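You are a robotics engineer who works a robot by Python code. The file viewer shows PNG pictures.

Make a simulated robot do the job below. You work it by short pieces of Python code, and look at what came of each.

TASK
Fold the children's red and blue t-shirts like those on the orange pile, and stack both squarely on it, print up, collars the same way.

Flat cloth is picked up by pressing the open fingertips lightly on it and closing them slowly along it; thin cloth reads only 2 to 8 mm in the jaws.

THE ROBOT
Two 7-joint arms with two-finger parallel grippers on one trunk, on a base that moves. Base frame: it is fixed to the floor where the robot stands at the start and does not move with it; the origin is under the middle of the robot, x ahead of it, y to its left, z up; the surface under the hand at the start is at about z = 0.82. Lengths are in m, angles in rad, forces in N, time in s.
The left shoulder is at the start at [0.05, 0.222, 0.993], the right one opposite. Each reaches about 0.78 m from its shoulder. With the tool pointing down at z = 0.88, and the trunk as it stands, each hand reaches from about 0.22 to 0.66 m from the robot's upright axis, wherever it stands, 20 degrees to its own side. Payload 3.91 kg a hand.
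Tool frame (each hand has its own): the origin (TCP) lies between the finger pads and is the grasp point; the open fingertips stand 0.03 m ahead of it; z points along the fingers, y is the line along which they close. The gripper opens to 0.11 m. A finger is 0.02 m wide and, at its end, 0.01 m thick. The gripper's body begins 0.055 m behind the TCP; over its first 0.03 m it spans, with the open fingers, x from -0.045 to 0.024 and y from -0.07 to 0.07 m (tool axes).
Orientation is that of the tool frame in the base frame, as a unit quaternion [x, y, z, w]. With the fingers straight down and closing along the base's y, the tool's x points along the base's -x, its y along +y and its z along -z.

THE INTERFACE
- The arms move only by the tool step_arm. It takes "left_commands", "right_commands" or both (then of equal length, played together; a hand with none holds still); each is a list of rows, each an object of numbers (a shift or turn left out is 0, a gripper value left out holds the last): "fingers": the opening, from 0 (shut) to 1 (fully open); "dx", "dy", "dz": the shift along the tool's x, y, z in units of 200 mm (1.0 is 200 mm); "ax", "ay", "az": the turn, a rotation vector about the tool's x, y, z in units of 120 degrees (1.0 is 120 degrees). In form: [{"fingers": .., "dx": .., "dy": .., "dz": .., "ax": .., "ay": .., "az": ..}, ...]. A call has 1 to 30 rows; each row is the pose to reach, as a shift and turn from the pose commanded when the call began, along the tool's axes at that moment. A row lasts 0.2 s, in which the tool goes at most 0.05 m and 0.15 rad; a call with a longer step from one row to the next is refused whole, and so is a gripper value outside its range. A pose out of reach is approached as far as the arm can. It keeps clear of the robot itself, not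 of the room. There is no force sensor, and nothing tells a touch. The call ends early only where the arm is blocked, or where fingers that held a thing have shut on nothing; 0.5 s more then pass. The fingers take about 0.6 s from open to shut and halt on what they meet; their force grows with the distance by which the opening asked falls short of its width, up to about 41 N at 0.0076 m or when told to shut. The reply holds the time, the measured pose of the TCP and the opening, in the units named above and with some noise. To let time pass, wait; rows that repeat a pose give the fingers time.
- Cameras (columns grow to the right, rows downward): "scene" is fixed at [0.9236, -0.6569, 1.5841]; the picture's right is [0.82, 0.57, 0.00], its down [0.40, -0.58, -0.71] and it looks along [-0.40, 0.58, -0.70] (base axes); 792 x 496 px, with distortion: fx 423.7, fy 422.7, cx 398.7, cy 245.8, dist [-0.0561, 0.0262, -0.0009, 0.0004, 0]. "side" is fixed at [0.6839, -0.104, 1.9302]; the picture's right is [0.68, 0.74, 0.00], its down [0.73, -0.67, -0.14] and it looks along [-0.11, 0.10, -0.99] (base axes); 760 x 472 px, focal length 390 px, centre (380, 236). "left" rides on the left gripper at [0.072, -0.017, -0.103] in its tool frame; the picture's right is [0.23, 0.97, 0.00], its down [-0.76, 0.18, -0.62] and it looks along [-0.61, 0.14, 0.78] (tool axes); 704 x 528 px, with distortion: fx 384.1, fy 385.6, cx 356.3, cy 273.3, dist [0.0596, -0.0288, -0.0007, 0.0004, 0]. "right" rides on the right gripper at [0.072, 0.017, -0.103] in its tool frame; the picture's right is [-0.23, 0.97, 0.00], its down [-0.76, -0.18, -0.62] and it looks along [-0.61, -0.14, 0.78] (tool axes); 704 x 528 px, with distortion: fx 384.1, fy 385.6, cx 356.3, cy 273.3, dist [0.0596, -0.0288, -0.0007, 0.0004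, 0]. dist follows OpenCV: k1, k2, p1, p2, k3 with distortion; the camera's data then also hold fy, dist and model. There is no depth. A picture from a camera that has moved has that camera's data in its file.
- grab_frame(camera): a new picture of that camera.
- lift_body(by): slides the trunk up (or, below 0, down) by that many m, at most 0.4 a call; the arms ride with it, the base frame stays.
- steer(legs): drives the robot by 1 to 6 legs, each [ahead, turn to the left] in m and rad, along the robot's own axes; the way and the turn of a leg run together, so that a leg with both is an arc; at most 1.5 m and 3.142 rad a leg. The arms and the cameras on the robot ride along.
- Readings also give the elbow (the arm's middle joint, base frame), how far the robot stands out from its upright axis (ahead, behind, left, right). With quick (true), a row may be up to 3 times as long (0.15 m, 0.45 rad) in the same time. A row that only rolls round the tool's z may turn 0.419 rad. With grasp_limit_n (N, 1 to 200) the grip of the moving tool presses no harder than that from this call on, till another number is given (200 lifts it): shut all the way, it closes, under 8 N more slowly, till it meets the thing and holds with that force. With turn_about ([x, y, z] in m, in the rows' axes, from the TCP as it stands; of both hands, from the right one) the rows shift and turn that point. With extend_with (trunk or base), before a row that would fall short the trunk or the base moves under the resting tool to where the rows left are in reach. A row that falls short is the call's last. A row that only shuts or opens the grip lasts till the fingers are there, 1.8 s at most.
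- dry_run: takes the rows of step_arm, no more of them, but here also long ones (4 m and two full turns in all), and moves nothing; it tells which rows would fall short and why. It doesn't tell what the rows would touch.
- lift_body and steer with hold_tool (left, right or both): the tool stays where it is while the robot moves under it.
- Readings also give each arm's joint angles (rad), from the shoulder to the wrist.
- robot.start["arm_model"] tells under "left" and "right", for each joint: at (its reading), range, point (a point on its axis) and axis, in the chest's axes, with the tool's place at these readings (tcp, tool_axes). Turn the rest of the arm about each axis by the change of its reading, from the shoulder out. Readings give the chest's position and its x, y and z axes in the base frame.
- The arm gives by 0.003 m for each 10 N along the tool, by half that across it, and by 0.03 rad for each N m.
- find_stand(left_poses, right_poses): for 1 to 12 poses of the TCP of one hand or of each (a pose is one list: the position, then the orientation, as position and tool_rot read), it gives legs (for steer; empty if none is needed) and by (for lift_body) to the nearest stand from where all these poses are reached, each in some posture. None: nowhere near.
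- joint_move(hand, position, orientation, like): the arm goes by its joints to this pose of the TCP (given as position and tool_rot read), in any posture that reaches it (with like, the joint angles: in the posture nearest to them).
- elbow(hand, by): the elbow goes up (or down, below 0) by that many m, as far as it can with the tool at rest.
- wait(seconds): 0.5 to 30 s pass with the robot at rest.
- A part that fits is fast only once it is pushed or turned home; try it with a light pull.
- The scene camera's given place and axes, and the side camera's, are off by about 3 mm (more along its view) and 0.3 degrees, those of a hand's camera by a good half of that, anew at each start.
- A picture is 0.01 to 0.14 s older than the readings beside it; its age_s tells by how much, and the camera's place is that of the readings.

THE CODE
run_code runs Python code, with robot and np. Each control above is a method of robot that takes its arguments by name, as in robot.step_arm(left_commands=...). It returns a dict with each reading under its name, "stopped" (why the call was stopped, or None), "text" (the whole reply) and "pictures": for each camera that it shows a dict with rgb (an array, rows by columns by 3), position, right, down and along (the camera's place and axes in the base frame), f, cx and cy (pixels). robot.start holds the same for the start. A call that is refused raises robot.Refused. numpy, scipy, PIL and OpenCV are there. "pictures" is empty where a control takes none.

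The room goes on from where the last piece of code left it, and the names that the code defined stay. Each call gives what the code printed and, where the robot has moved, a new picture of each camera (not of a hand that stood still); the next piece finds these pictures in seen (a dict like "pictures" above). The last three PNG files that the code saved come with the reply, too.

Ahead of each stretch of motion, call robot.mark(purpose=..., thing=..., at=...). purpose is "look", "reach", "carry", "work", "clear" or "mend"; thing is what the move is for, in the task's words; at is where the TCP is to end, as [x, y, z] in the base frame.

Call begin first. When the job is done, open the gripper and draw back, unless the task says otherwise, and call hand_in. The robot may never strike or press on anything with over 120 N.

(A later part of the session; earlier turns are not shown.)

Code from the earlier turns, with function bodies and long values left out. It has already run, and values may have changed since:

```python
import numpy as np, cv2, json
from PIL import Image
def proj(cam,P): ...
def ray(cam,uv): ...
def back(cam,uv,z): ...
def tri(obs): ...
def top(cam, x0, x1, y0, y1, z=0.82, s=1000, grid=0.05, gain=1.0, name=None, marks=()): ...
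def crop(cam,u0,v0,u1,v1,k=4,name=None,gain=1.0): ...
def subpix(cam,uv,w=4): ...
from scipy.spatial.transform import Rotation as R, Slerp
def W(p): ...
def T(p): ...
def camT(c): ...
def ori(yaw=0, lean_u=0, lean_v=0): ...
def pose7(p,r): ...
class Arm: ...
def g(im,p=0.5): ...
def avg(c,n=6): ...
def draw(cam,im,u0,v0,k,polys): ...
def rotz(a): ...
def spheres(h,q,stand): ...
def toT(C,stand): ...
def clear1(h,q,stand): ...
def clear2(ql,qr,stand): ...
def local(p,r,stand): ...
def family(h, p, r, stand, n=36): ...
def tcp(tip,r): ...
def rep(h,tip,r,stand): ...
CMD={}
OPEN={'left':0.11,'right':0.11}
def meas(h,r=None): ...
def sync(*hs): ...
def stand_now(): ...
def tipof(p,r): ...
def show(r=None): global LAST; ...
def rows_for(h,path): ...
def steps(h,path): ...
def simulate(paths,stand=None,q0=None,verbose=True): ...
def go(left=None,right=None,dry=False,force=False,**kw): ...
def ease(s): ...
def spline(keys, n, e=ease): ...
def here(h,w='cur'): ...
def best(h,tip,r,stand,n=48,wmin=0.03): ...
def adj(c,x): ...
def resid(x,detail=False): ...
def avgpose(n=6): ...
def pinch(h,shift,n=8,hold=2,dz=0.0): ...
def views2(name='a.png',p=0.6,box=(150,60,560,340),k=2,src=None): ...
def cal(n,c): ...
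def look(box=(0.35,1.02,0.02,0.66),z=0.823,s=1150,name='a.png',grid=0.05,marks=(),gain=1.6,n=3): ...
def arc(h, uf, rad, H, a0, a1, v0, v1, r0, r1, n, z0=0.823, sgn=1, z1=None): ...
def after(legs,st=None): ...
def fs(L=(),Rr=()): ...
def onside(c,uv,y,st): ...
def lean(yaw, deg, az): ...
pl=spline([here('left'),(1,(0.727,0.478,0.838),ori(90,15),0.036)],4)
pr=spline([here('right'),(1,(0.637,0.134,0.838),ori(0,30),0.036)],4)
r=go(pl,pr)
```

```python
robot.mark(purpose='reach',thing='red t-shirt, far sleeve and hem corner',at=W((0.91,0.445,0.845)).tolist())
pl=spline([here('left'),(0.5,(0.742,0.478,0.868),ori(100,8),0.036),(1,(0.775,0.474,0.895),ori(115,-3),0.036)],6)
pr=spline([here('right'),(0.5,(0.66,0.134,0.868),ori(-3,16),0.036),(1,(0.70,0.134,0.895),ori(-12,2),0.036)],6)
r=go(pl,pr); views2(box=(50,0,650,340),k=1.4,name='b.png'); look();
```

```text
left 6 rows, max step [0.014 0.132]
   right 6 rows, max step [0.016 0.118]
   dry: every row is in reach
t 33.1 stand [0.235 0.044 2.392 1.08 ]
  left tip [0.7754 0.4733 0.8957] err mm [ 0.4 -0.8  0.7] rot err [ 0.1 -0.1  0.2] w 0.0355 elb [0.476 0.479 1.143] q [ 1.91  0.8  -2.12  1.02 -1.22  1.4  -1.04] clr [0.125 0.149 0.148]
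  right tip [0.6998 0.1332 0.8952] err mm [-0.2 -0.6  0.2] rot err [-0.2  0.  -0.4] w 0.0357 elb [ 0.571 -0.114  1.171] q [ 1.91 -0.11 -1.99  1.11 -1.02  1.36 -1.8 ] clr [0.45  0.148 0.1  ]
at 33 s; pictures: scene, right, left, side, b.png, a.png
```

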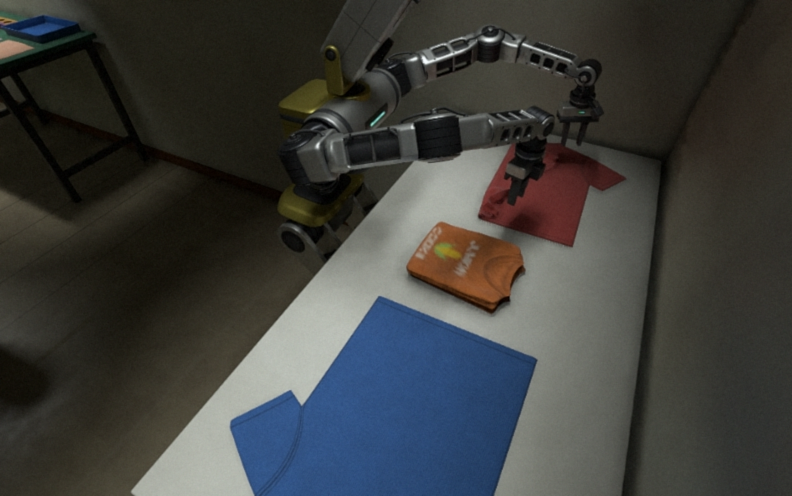

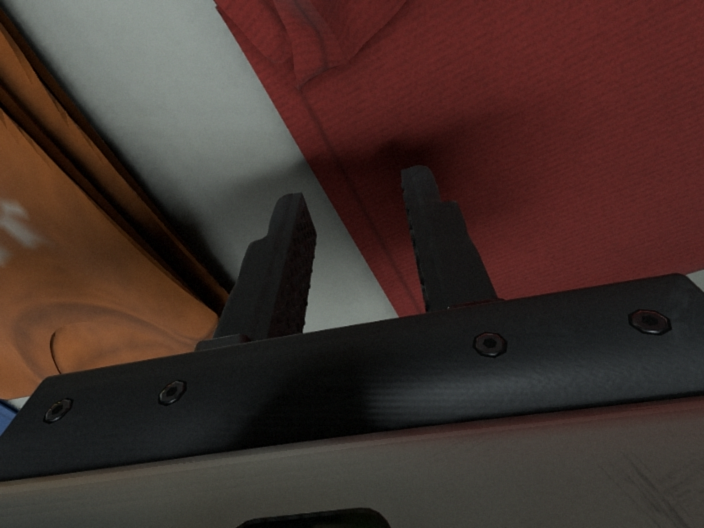

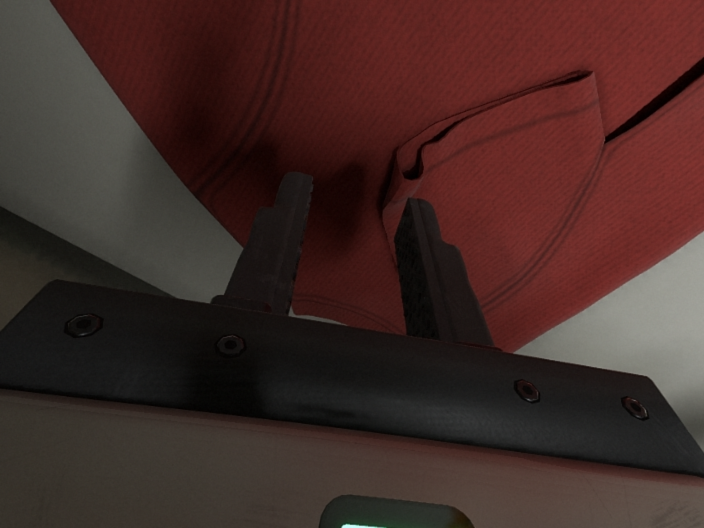

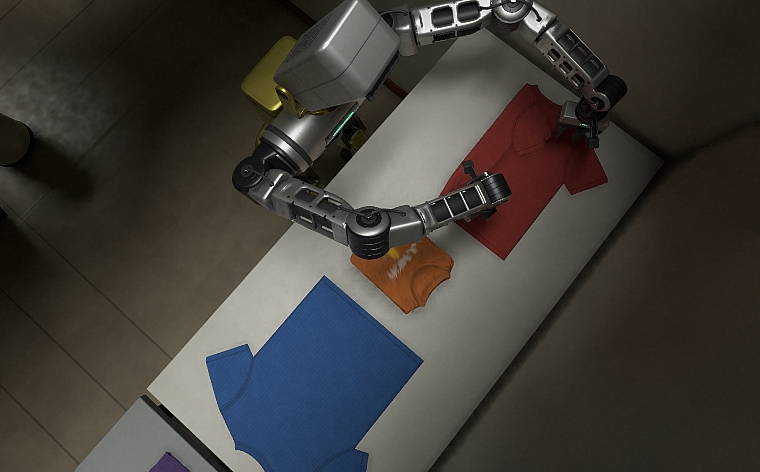

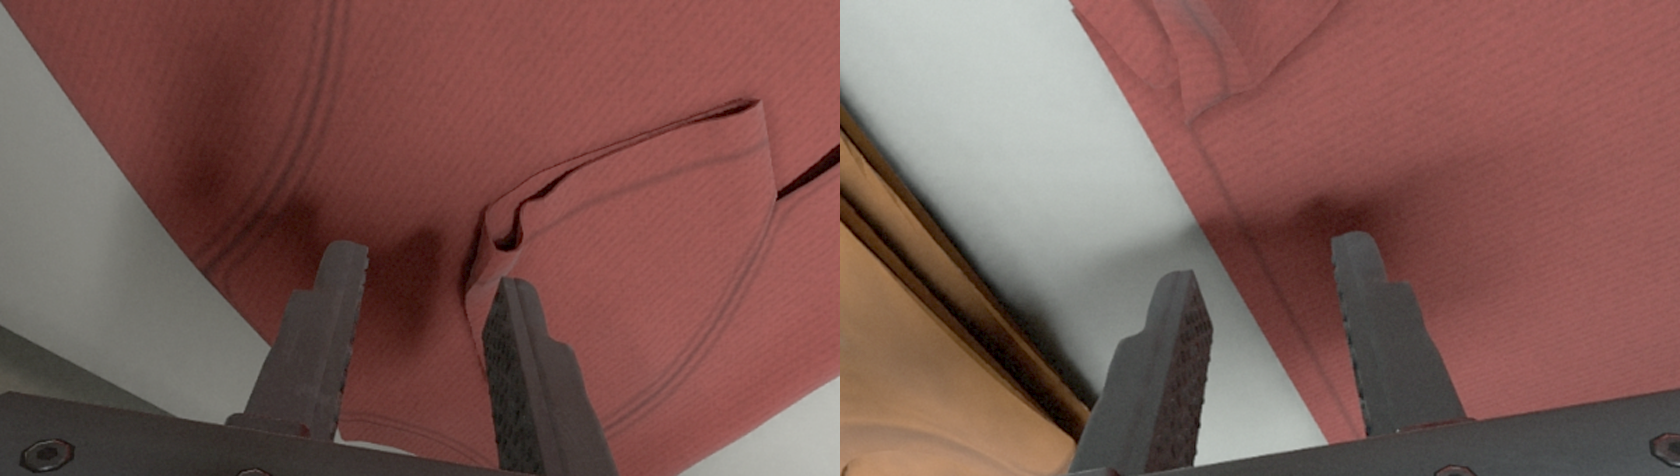

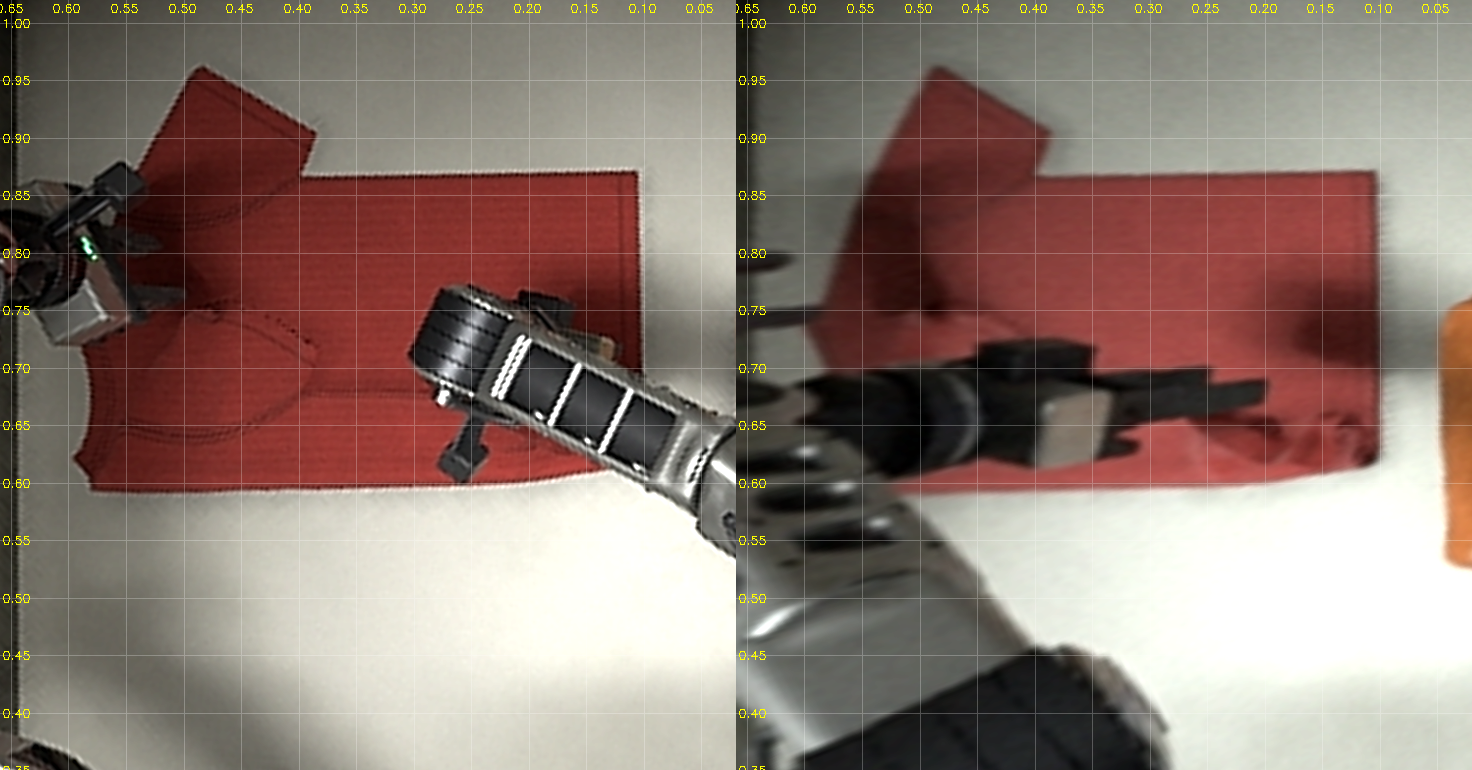

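```python
s_=avg('scene',10); a=g(crop(s_,465,175,535,230,12),0.6)
rc=cal('right',avg('right',3)); b=top(rc,0.58,0.72,0.08,0.26,z=0.83,s=4700,grid=0.02,gain=2.2)
Image.fromarray(np.hstack([a[:658],b[:658]])).save('a.png')
```

```text
at 33 s; pictures: a.png
```

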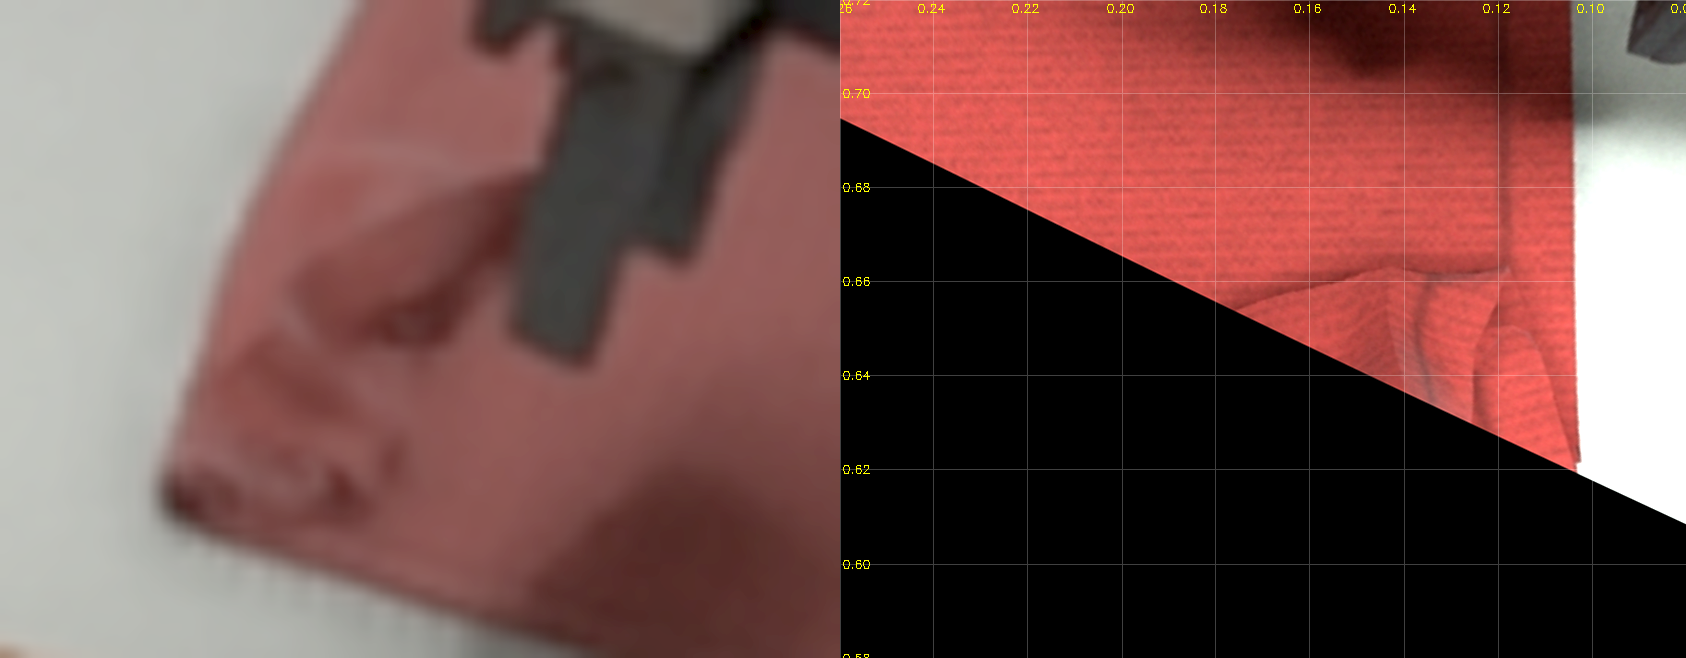

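```python
robot.mark(purpose='mend',thing='red t-shirt, rucked hem corner',at=W((0.62,0.14,0.86)).tolist())
pr=spline([here('right'),(1,(0.662,0.14,0.872),ori(-5,0),0.036)],4)
r=go(None,pr)
rc2=cal('right',avg('right',3)); Image.fromarray(np.hstack([g(crop(rc2,150,0,560,240,2.8),0.6),top(rc2,0.56,0.70,0.08,0.26,z=0.832,s=4800,grid=0.02,gain=2.2)])).save('a.png')
```

```text
right 4 rows, max step [0.014 0.038]
   dry: every row is in reach
t 34.4 stand [0.235 0.044 2.392 1.08 ]
  left tip [0.7753 0.4737 0.8958] err mm [ 0.2 -0.4  0.8] rot err [ 0.1 -0.1  0.1] w 0.0355 elb [0.476 0.479 1.143] q [ 1.91  0.81 -2.12  1.02 -1.22  1.4  -1.04] clr [0.125 0.149 0.148]
  right tip [0.6625 0.1397 0.8716] err mm [ 0.5 -0.2 -0.4] rot err [-0.1  0.  -0.4] w 0.0357 elb [ 0.571 -0.121  1.175] q [ 1.92 -0.09 -2.    1.33 -1.09  1.25 -1.75] clr [0.442 0.126 0.101]
at 34 s; pictures: scene, right, side
```

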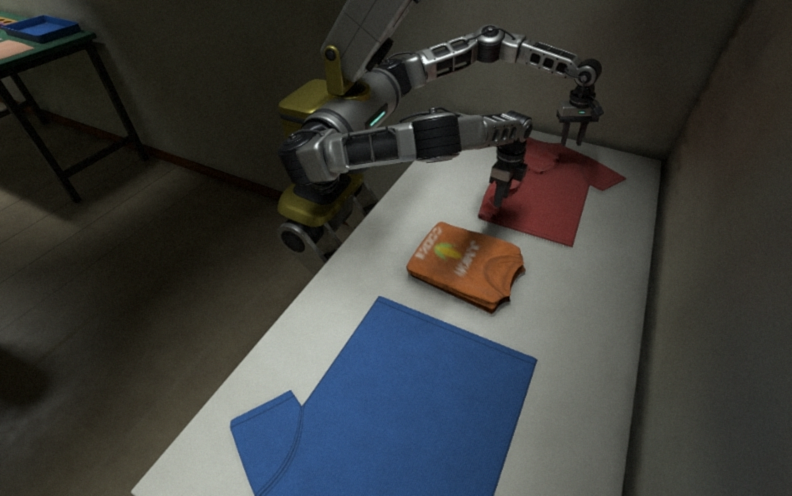

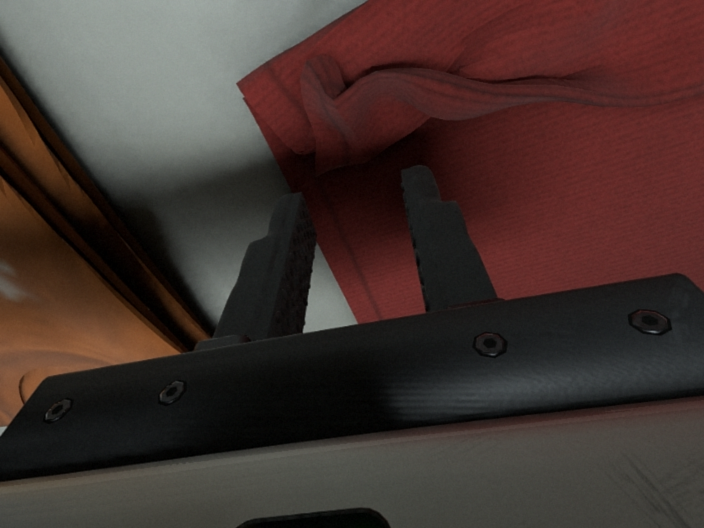

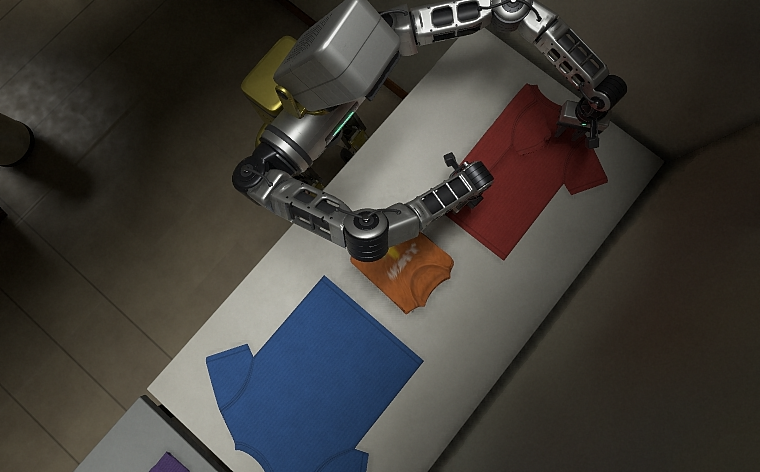

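```python
A_=g(crop(rc2,200,0,610,240,2.8),0.6); B_=top(rc2,0.56,0.70,0.08,0.26,z=0.832,s=4800,grid=0.02,gain=2.2)
n=min(len(A_),len(B_)); Image.fromarray(np.hstack([A_[:n],B_[:n]])).save('m1.png')
```

```text
at 34 s; pictures: none, as the robot has not moved
```

View /workdir/runs/start0/m1.png

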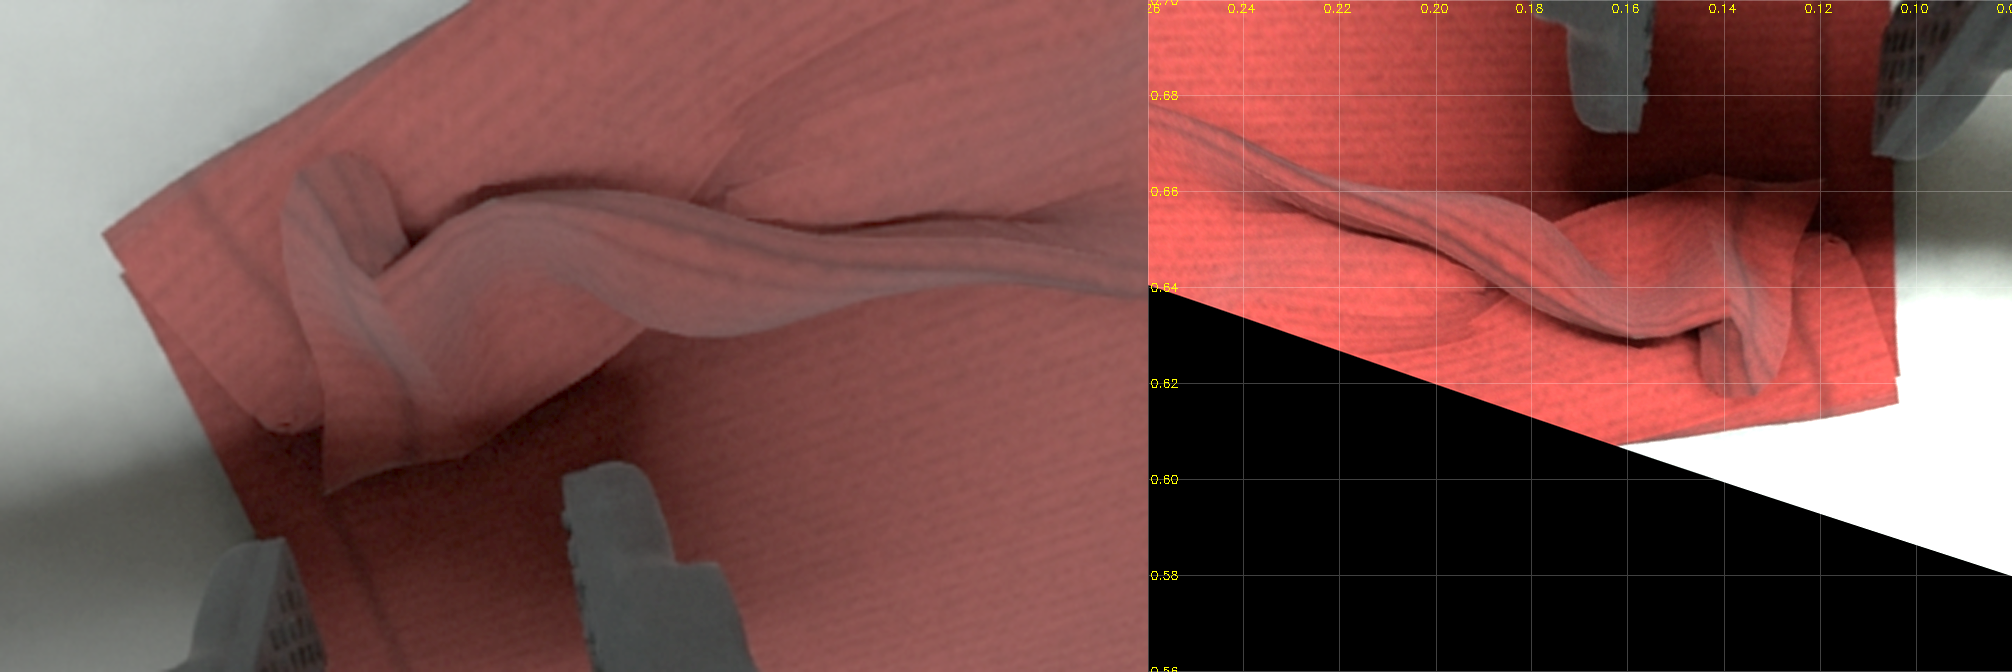

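```python
r0=ori(0,0)
pr=spline([here('right'),(0.22,(0.622,0.166,0.858),r0,0.018),(0.38,(0.612,0.170,0.8325),r0,0.016),(0.62,(0.655,0.160,0.831),r0,0.016),(0.85,(0.705,0.138,0.829),r0,0.016),(1,(0.722,0.134,0.85),ori(-5,0),0.02)],17,e=lambda s:s)
r=go(None,pr)
rc2=cal('right',avg('right',3)); A_=g(crop(rc2,200,0,610,240,2.2),0.6); B_=top(rc2,0.58,0.73,0.08,0.26,z=0.83,s=3520,grid=0.02,gain=2.2)
n=min(len(A_),len(B_)); Image.fromarray(np.hstack([A_[:n],B_[:n]])).save('b.png'); look();
```

```text
right 17 rows, max step [0.017 0.034]
   dry: every row is in reach
t 38.2 stand [0.235 0.044 2.392 1.08 ]
  left tip [0.7753 0.4736 0.8958] err mm [ 0.3 -0.5  0.8] rot err [ 0.1 -0.1  0.1] w 0.0355 elb [0.476 0.479 1.143] q [ 1.91  0.81 -2.12  1.02 -1.22  1.4  -1.04] clr [0.125 0.149 0.148]
  right tip [0.7223 0.1332 0.8495] err mm [ 0.5 -0.7 -0.5] rot err [-0.1  0.4 -0.4] w 0.0196 elb [ 0.578 -0.107  1.138] q [ 1.8  -0.14 -2.02  1.03 -1.11  1.3  -1.96] clr [0.449 0.103 0.098]
at 38 s; pictures: scene, right, side, b.png, a.png
```

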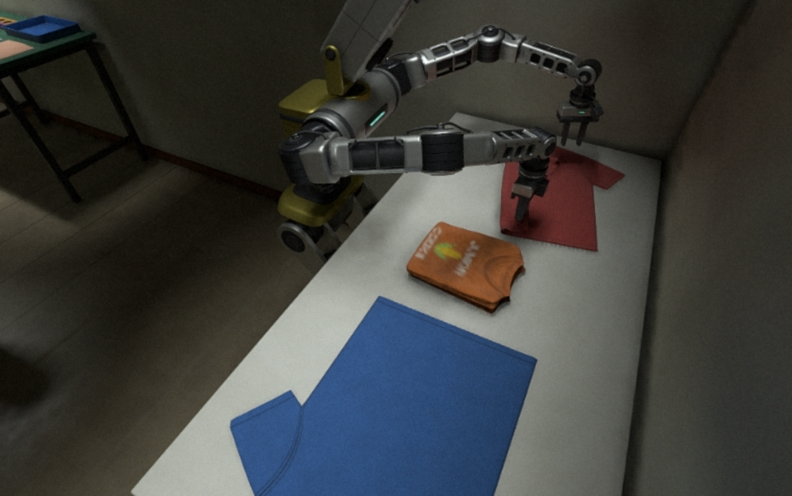

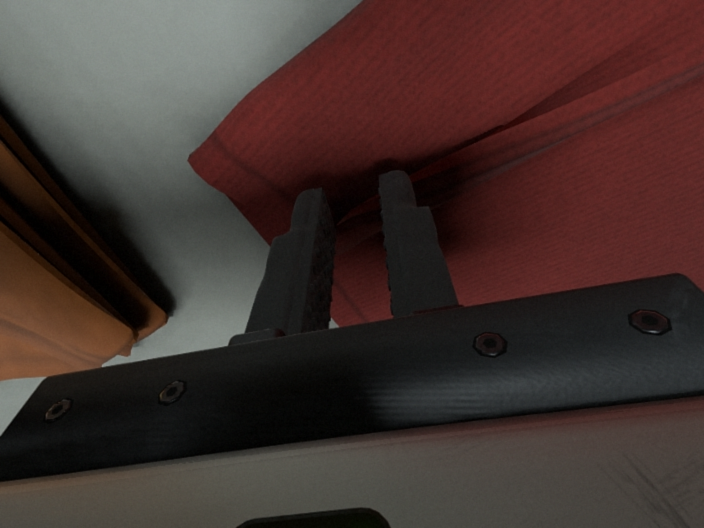

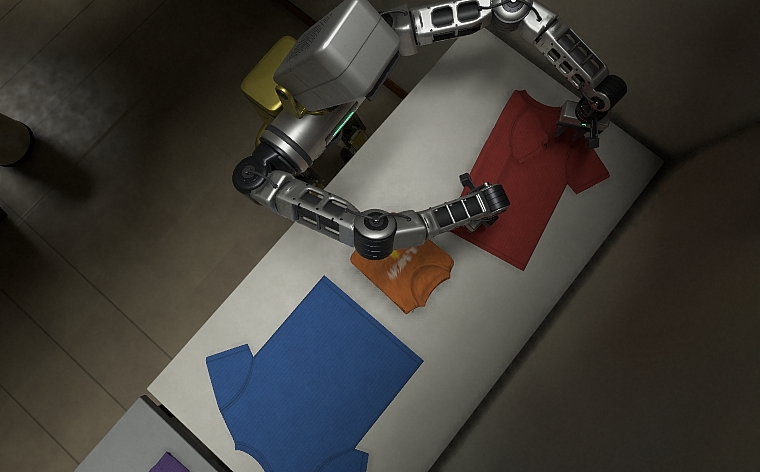

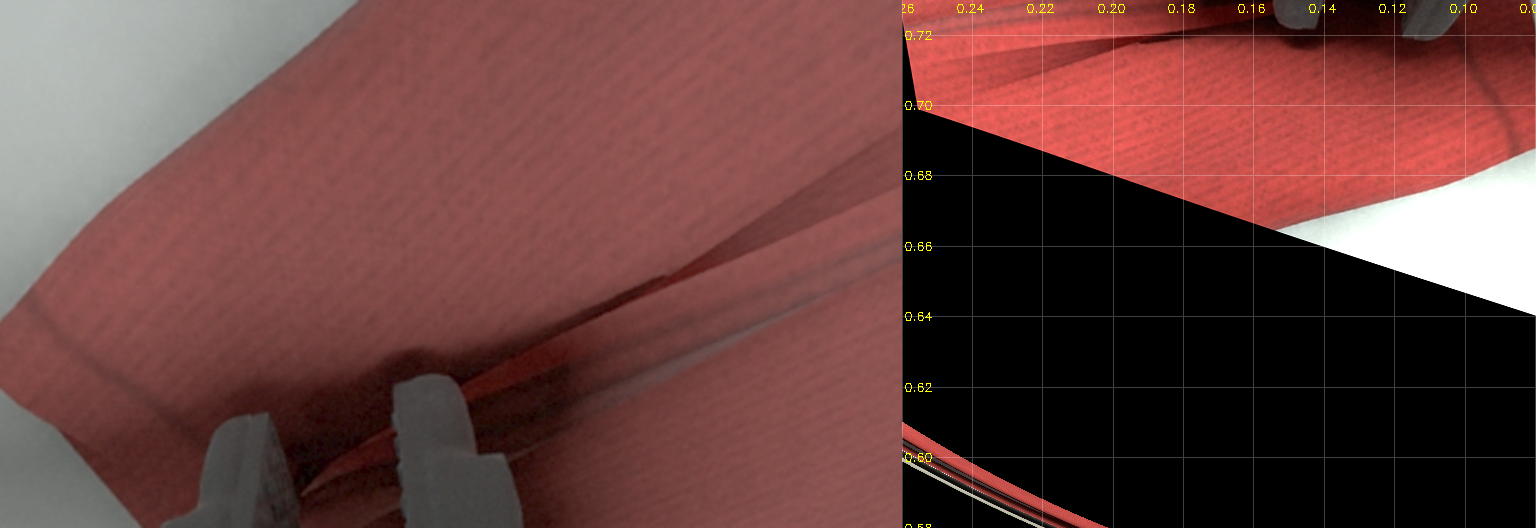

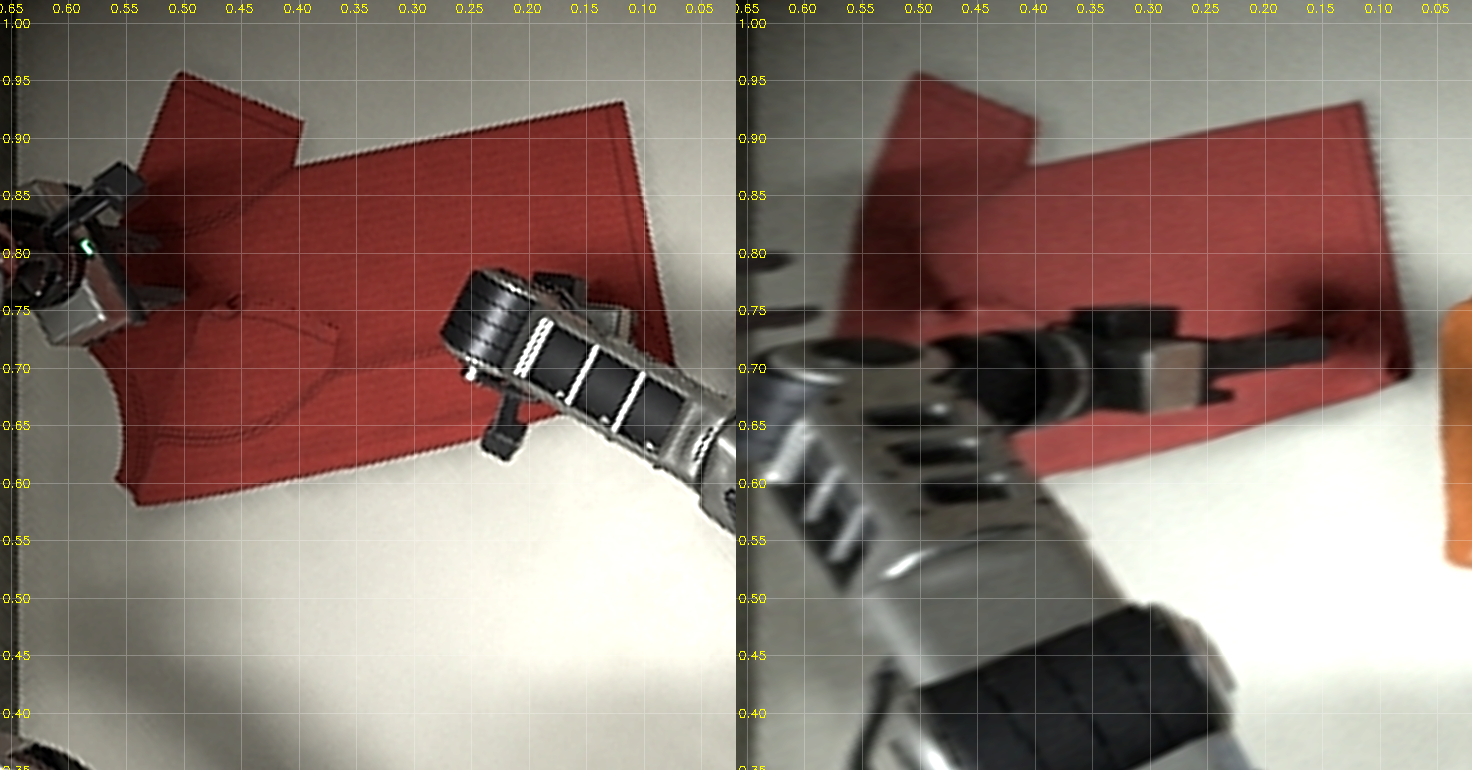

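```python
robot.mark(purpose='mend',thing='red t-shirt, slide it back square and within reach',at=W((0.735,0.433,0.853)).tolist())
rl=ori(180,-15); rr=ori(-5,0)
pl=spline([here('left'),(0.6,(0.792,0.465,0.85),ori(163,-12),0.036),(1,(0.803,0.463,0.8238),rl,0.036)],11)
pr=spline([here('right'),(0.5,(0.722,0.134,0.845),rr,0.02),(1,(0.722,0.134,0.8265),rr,0.02)],11)
r=go(pl,pr)
```

```text
left 11 rows, max step [0.009 0.161]
   right 11 rows, max step [0.004 0.   ]
   dry: every row is in reach
Traceback (most recent call last):
  File "code36", line 6, in <module>
    r=go(pl,pr)
  File "code11", line 54, in go
    r=robot.step_arm(**args,**kw)
Refused: row 5 steps farther than a row can; nothing moved
at 38 s; pictures: scene, side
```

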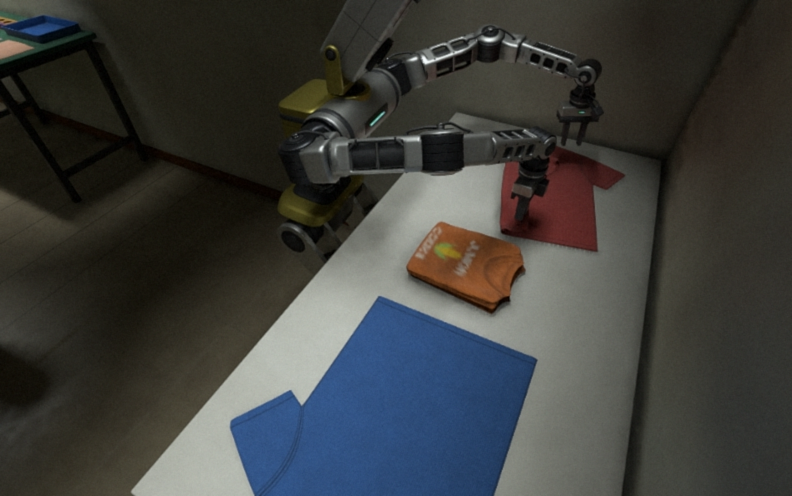

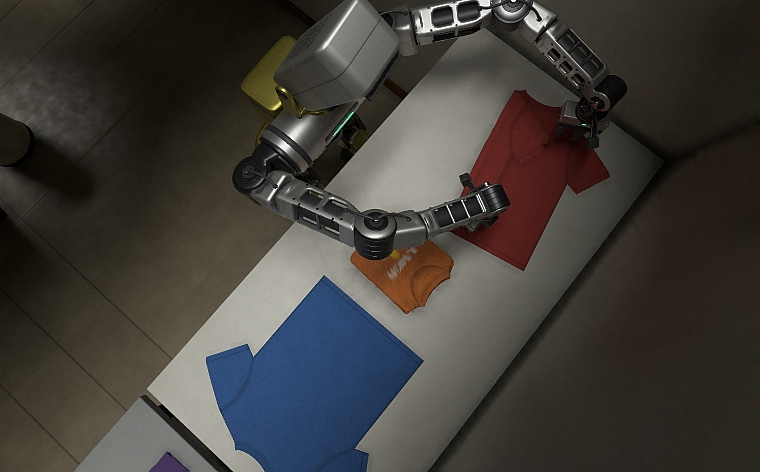

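```python
def auto(L=None,Rr=None,n=4,vmax=0.04,e=ease):
    # the fewest rows (at least n) that keep both key paths inside the row limits
    while True:
        P={h:spline(k,n,e) for h,k in (('left',L),('right',Rr)) if k}
        if all(steps(h,p)[0]<=vmax and steps(h,p)[1]<=0.145 for h,p in P.items()): return P.get('left'),P.get('right')
        n+=1
pl,pr=auto([here('left'),(0.65,(0.792,0.465,0.85),ori(159,-11),0.036),(1,(0.803,0.463,0.8238),rl,0.036)],
           [here('right'),(0.5,(0.722,0.134,0.845),rr,0.02),(1,(0.722,0.134,0.8265),rr,0.02)])
r=go(pl,pr)
```

```text
left 11 rows, max step [0.009 0.136]
   right 11 rows, max step [0.004 0.   ]
   dry: every row is in reach
t 40.7 stand [0.235 0.043 2.392 1.08 ]
  left tip [0.8032 0.463  0.825 ] err mm [ 0.2 -0.   1.2] rot err [ 0.1  0.  -0. ] w 0.0355 elb [0.471 0.49  1.117] q [ 1.81  0.86 -2.16  1.16 -1.31  1.01  0.19] clr [0.114 0.073 0.15 ]
  right tip [0.7223 0.1331 0.8273] err mm [ 0.5 -0.8  0.8] rot err [-0.1  0.2 -0.4] w 0.0197 elb [ 0.579 -0.103  1.129] q [ 1.77 -0.15 -2.06  1.02 -1.1   1.25 -1.96] clr [0.449 0.081 0.097]
at 41 s; pictures: scene, right, left, side
```

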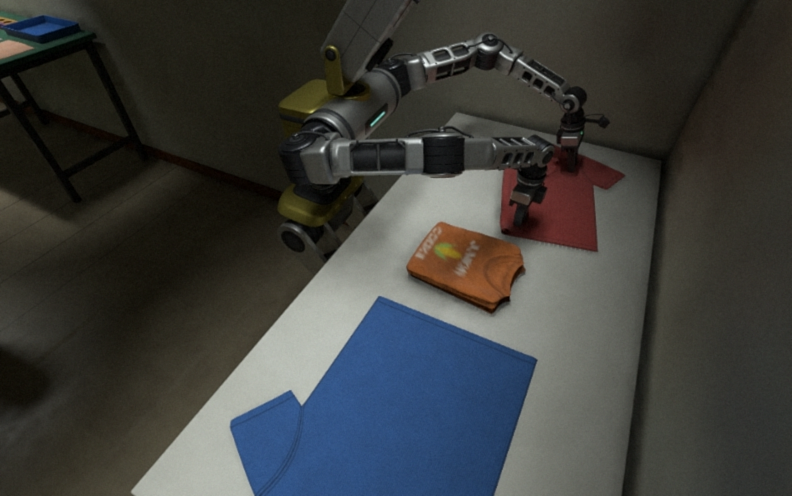

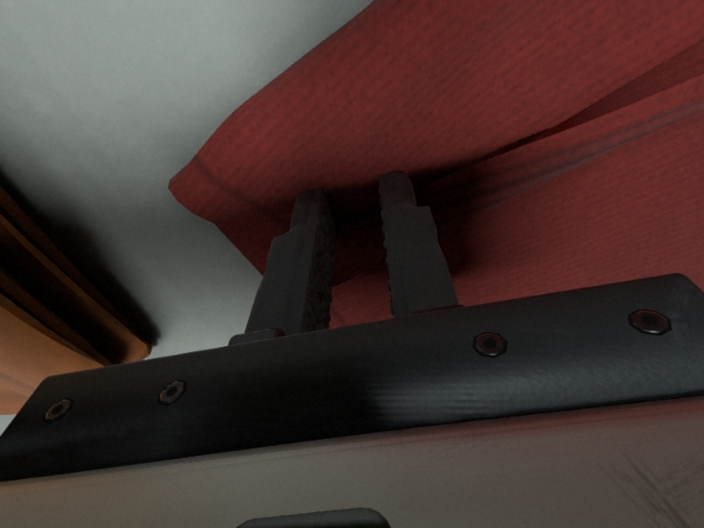

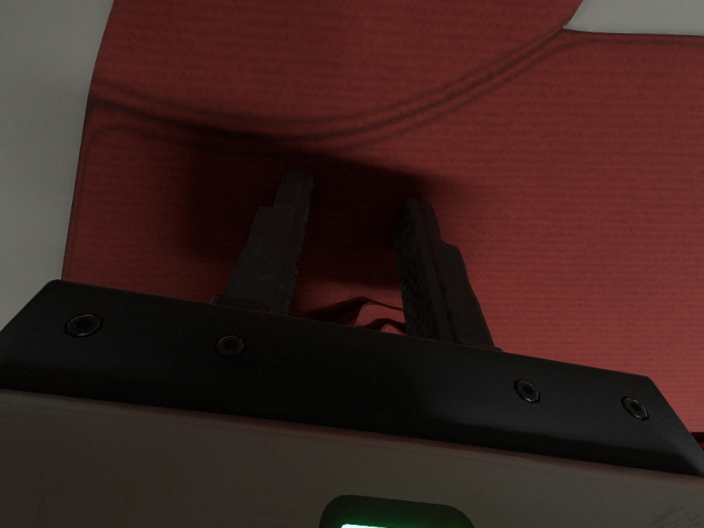

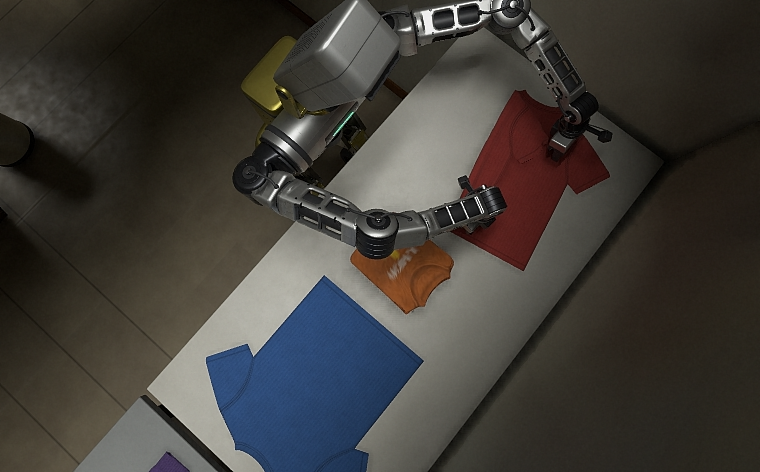

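```python
def slide(h,c0,c1,dth,n,dz=0.0,e=ease):
    p,r=CMD[h]; out=[]; c0=np.array([*c0,0.]); c1=np.array([*c1,0.])
    for i in range(1,n+1):
        s=e(i/n); Q=R.from_euler('z',dth*s,degrees=True)
        out.append((Q.apply(p-c0)+c0+(c1-c0)*s+[0,0,dz*min(1,3*s)],Q*r,OPEN[h]))
    return out
pl=slide('left',(0.7535,0.0825),(0.62,0.07),-11.2,10); pr=slide('right',(0.7535,0.0825),(0.62,0.07),-11.2,10)
r=go(pl,pr); look();
```

```text
left 10 rows, max step [0.008 0.024]
   right 10 rows, max step [0.015 0.024]
   dry: every row is in reach
t 43.2 stand [0.235 0.044 2.392 1.079]
  left tip [0.7429 0.4338 0.8251] err mm [0.3 0.2 1.2] rot err [ 0.  -0.3 -0.1] w 0.0355 elb [0.42  0.526 1.116] q [ 1.87  1.06 -2.13  1.54 -1.47  1.02  0.19] clr [0.078 0.073 0.156]
  right tip [0.599  0.1262 0.8269] err mm [-0.1 -0.3  0.4] rot err [-0.2 -0.1 -0.3] w 0.0197 elb [ 0.568 -0.125  1.185] q [ 1.97 -0.08 -2.09  1.63 -1.14  1.04 -1.33] clr [0.458 0.081 0.102]
at 43 s; pictures: scene, right, left, side, a.png
```

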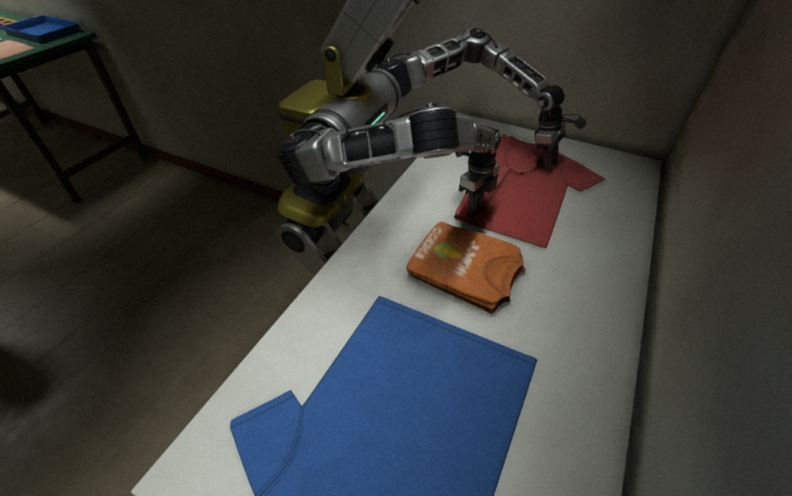

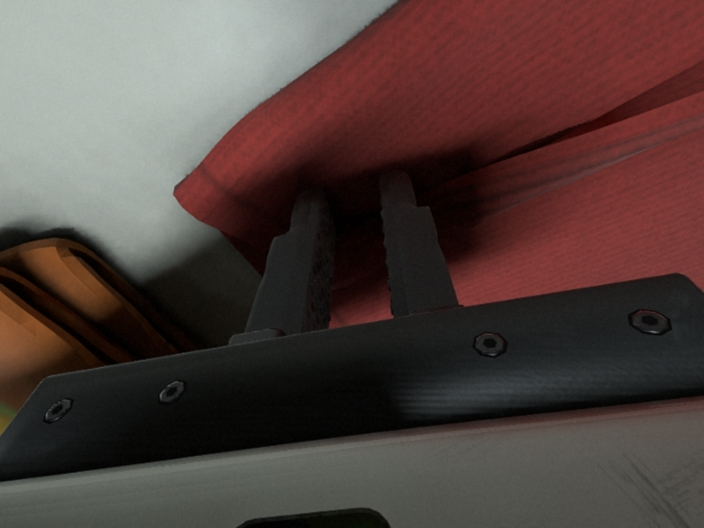

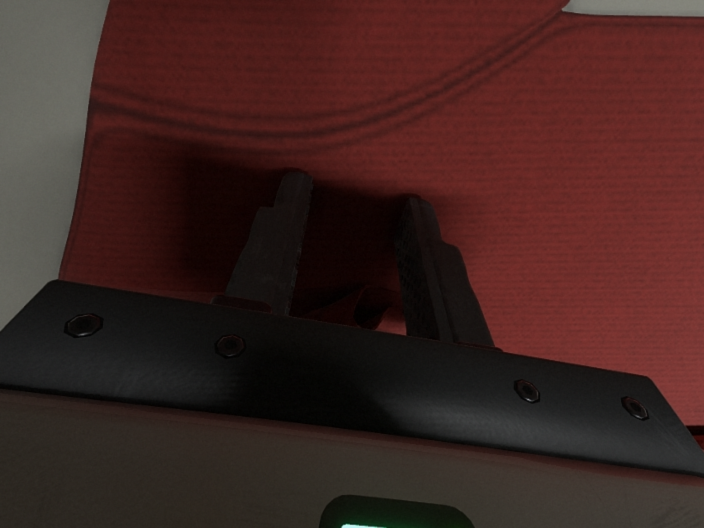

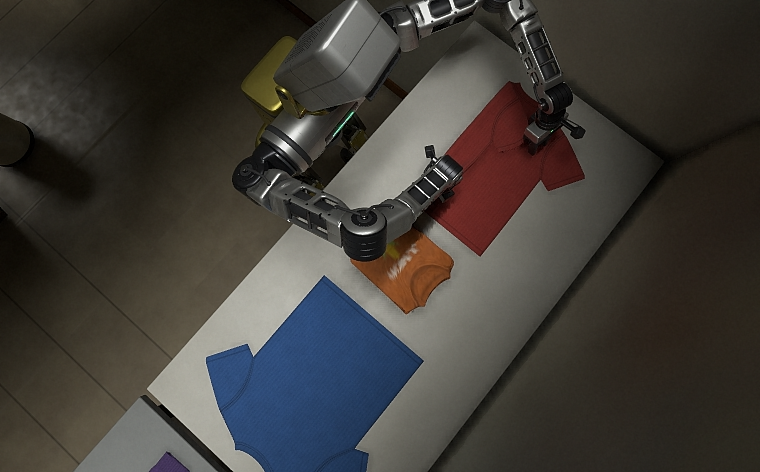

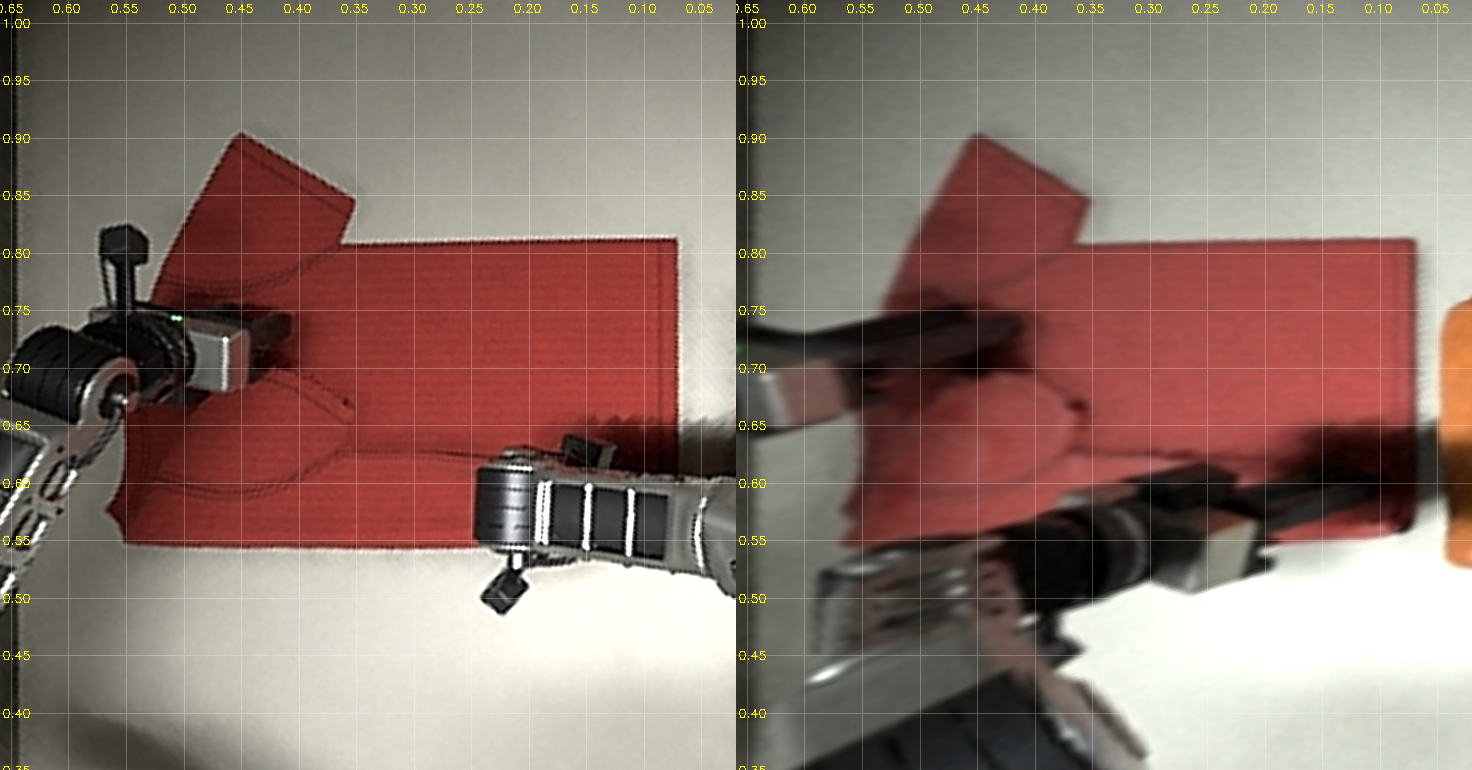

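```python
robot.mark(purpose='reach',thing='red t-shirt, far sleeve and hem corner',at=W((0.87,0.44,0.852)).tolist())
rl=lean(241,30,241); rr=ori(-90,0,-12)
hl=here('left'); hr=here('right')
pl,pr=auto([hl,(0.15,hl[1]+[0.004,0,0.022],ori(176,-14),0.036),(0.6,(0.83,0.447,0.868),lean(212,22,220),0.034),(1,(0.8775,0.4523,0.846),rl,0.032)],
           [hr,(0.15,hr[1]+[0.004,0,0.024],ori(-25,0,-1),0.02),(0.6,(0.73,0.105,0.866),ori(-61,0,-7),0.024),(1,(0.795,0.09,0.843),rr,0.026)])
simulate({'left':pl,'right':pr}); r=go(pl,pr)
def handtop(h,box,z=0.823,s=3500,marks=(),n=2,gain=2.0):
    return top(cal(h,avg(h,n)),*box,z=z,s=s,grid=0.02,gain=gain,marks=marks)
def fingers(tip,r,w,z=0.823):
    return [np.array(tip)+r.apply([x,sg*(w/2+t),0]) for sg in(-1,1) for t in(0,0.009) for x in(-0.01,0.01)]
Image.fromarray(np.hstack([handtop('left',(0.78,0.96,0.34,0.54),marks=fingers((0.8775,0.4523,0.826),rl,0.032)),handtop('right',(0.70,0.88,0.02,0.22),marks=fingers((0.795,0.09,0.823),rr,0.026))])).save('a.png')
```

```text
sim left {'-err': (-0.0, 12), 'margin': (0.379, 12, 3), 'wall': (0.079, 0), 'table': (0.08, 0), 'body': (0.131, 12)} [ 1.71  0.44 -2.19  0.77 -1.61  1.17  1.43]
   sim right {'-err': (-0.0, 12), 'margin': (0.334, 0, 2), 'wall': (0.46, 0), 'table': (0.09, 0), 'body': (0.103, 0)} [ 1.78 -0.02 -2.16  0.87 -0.84  1.14 -0.84]
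   sim both {'arms': (0.148, 12)} 
   left 13 rows, max step [0.022 0.138]
   right 13 rows, max step [0.035 0.136]
   dry: every row is in reach
t 46.5 stand [0.235 0.044 2.392 1.079]
  left tip [0.8779 0.4522 0.8468] err mm [ 0.3 -0.   0.8] rot err [-0.  -0.2 -0.1] w 0.0325 elb [0.546 0.391 1.106] q [ 1.71  0.44 -2.18  0.78 -1.62  1.17  1.44] clr [0.184 0.081 0.132]
  right tip [0.7953 0.0885 0.8428] err mm [ 0.4 -1.4 -0.1] rot err [-0.2  0.2 -0.2] w 0.0257 elb [ 0.586 -0.142  1.129] q [ 1.78 -0.02 -2.15  0.87 -0.86  1.15 -0.84] clr [0.499 0.092 0.106]
at 46 s; pictures: scene, right, left, side, a.png
```

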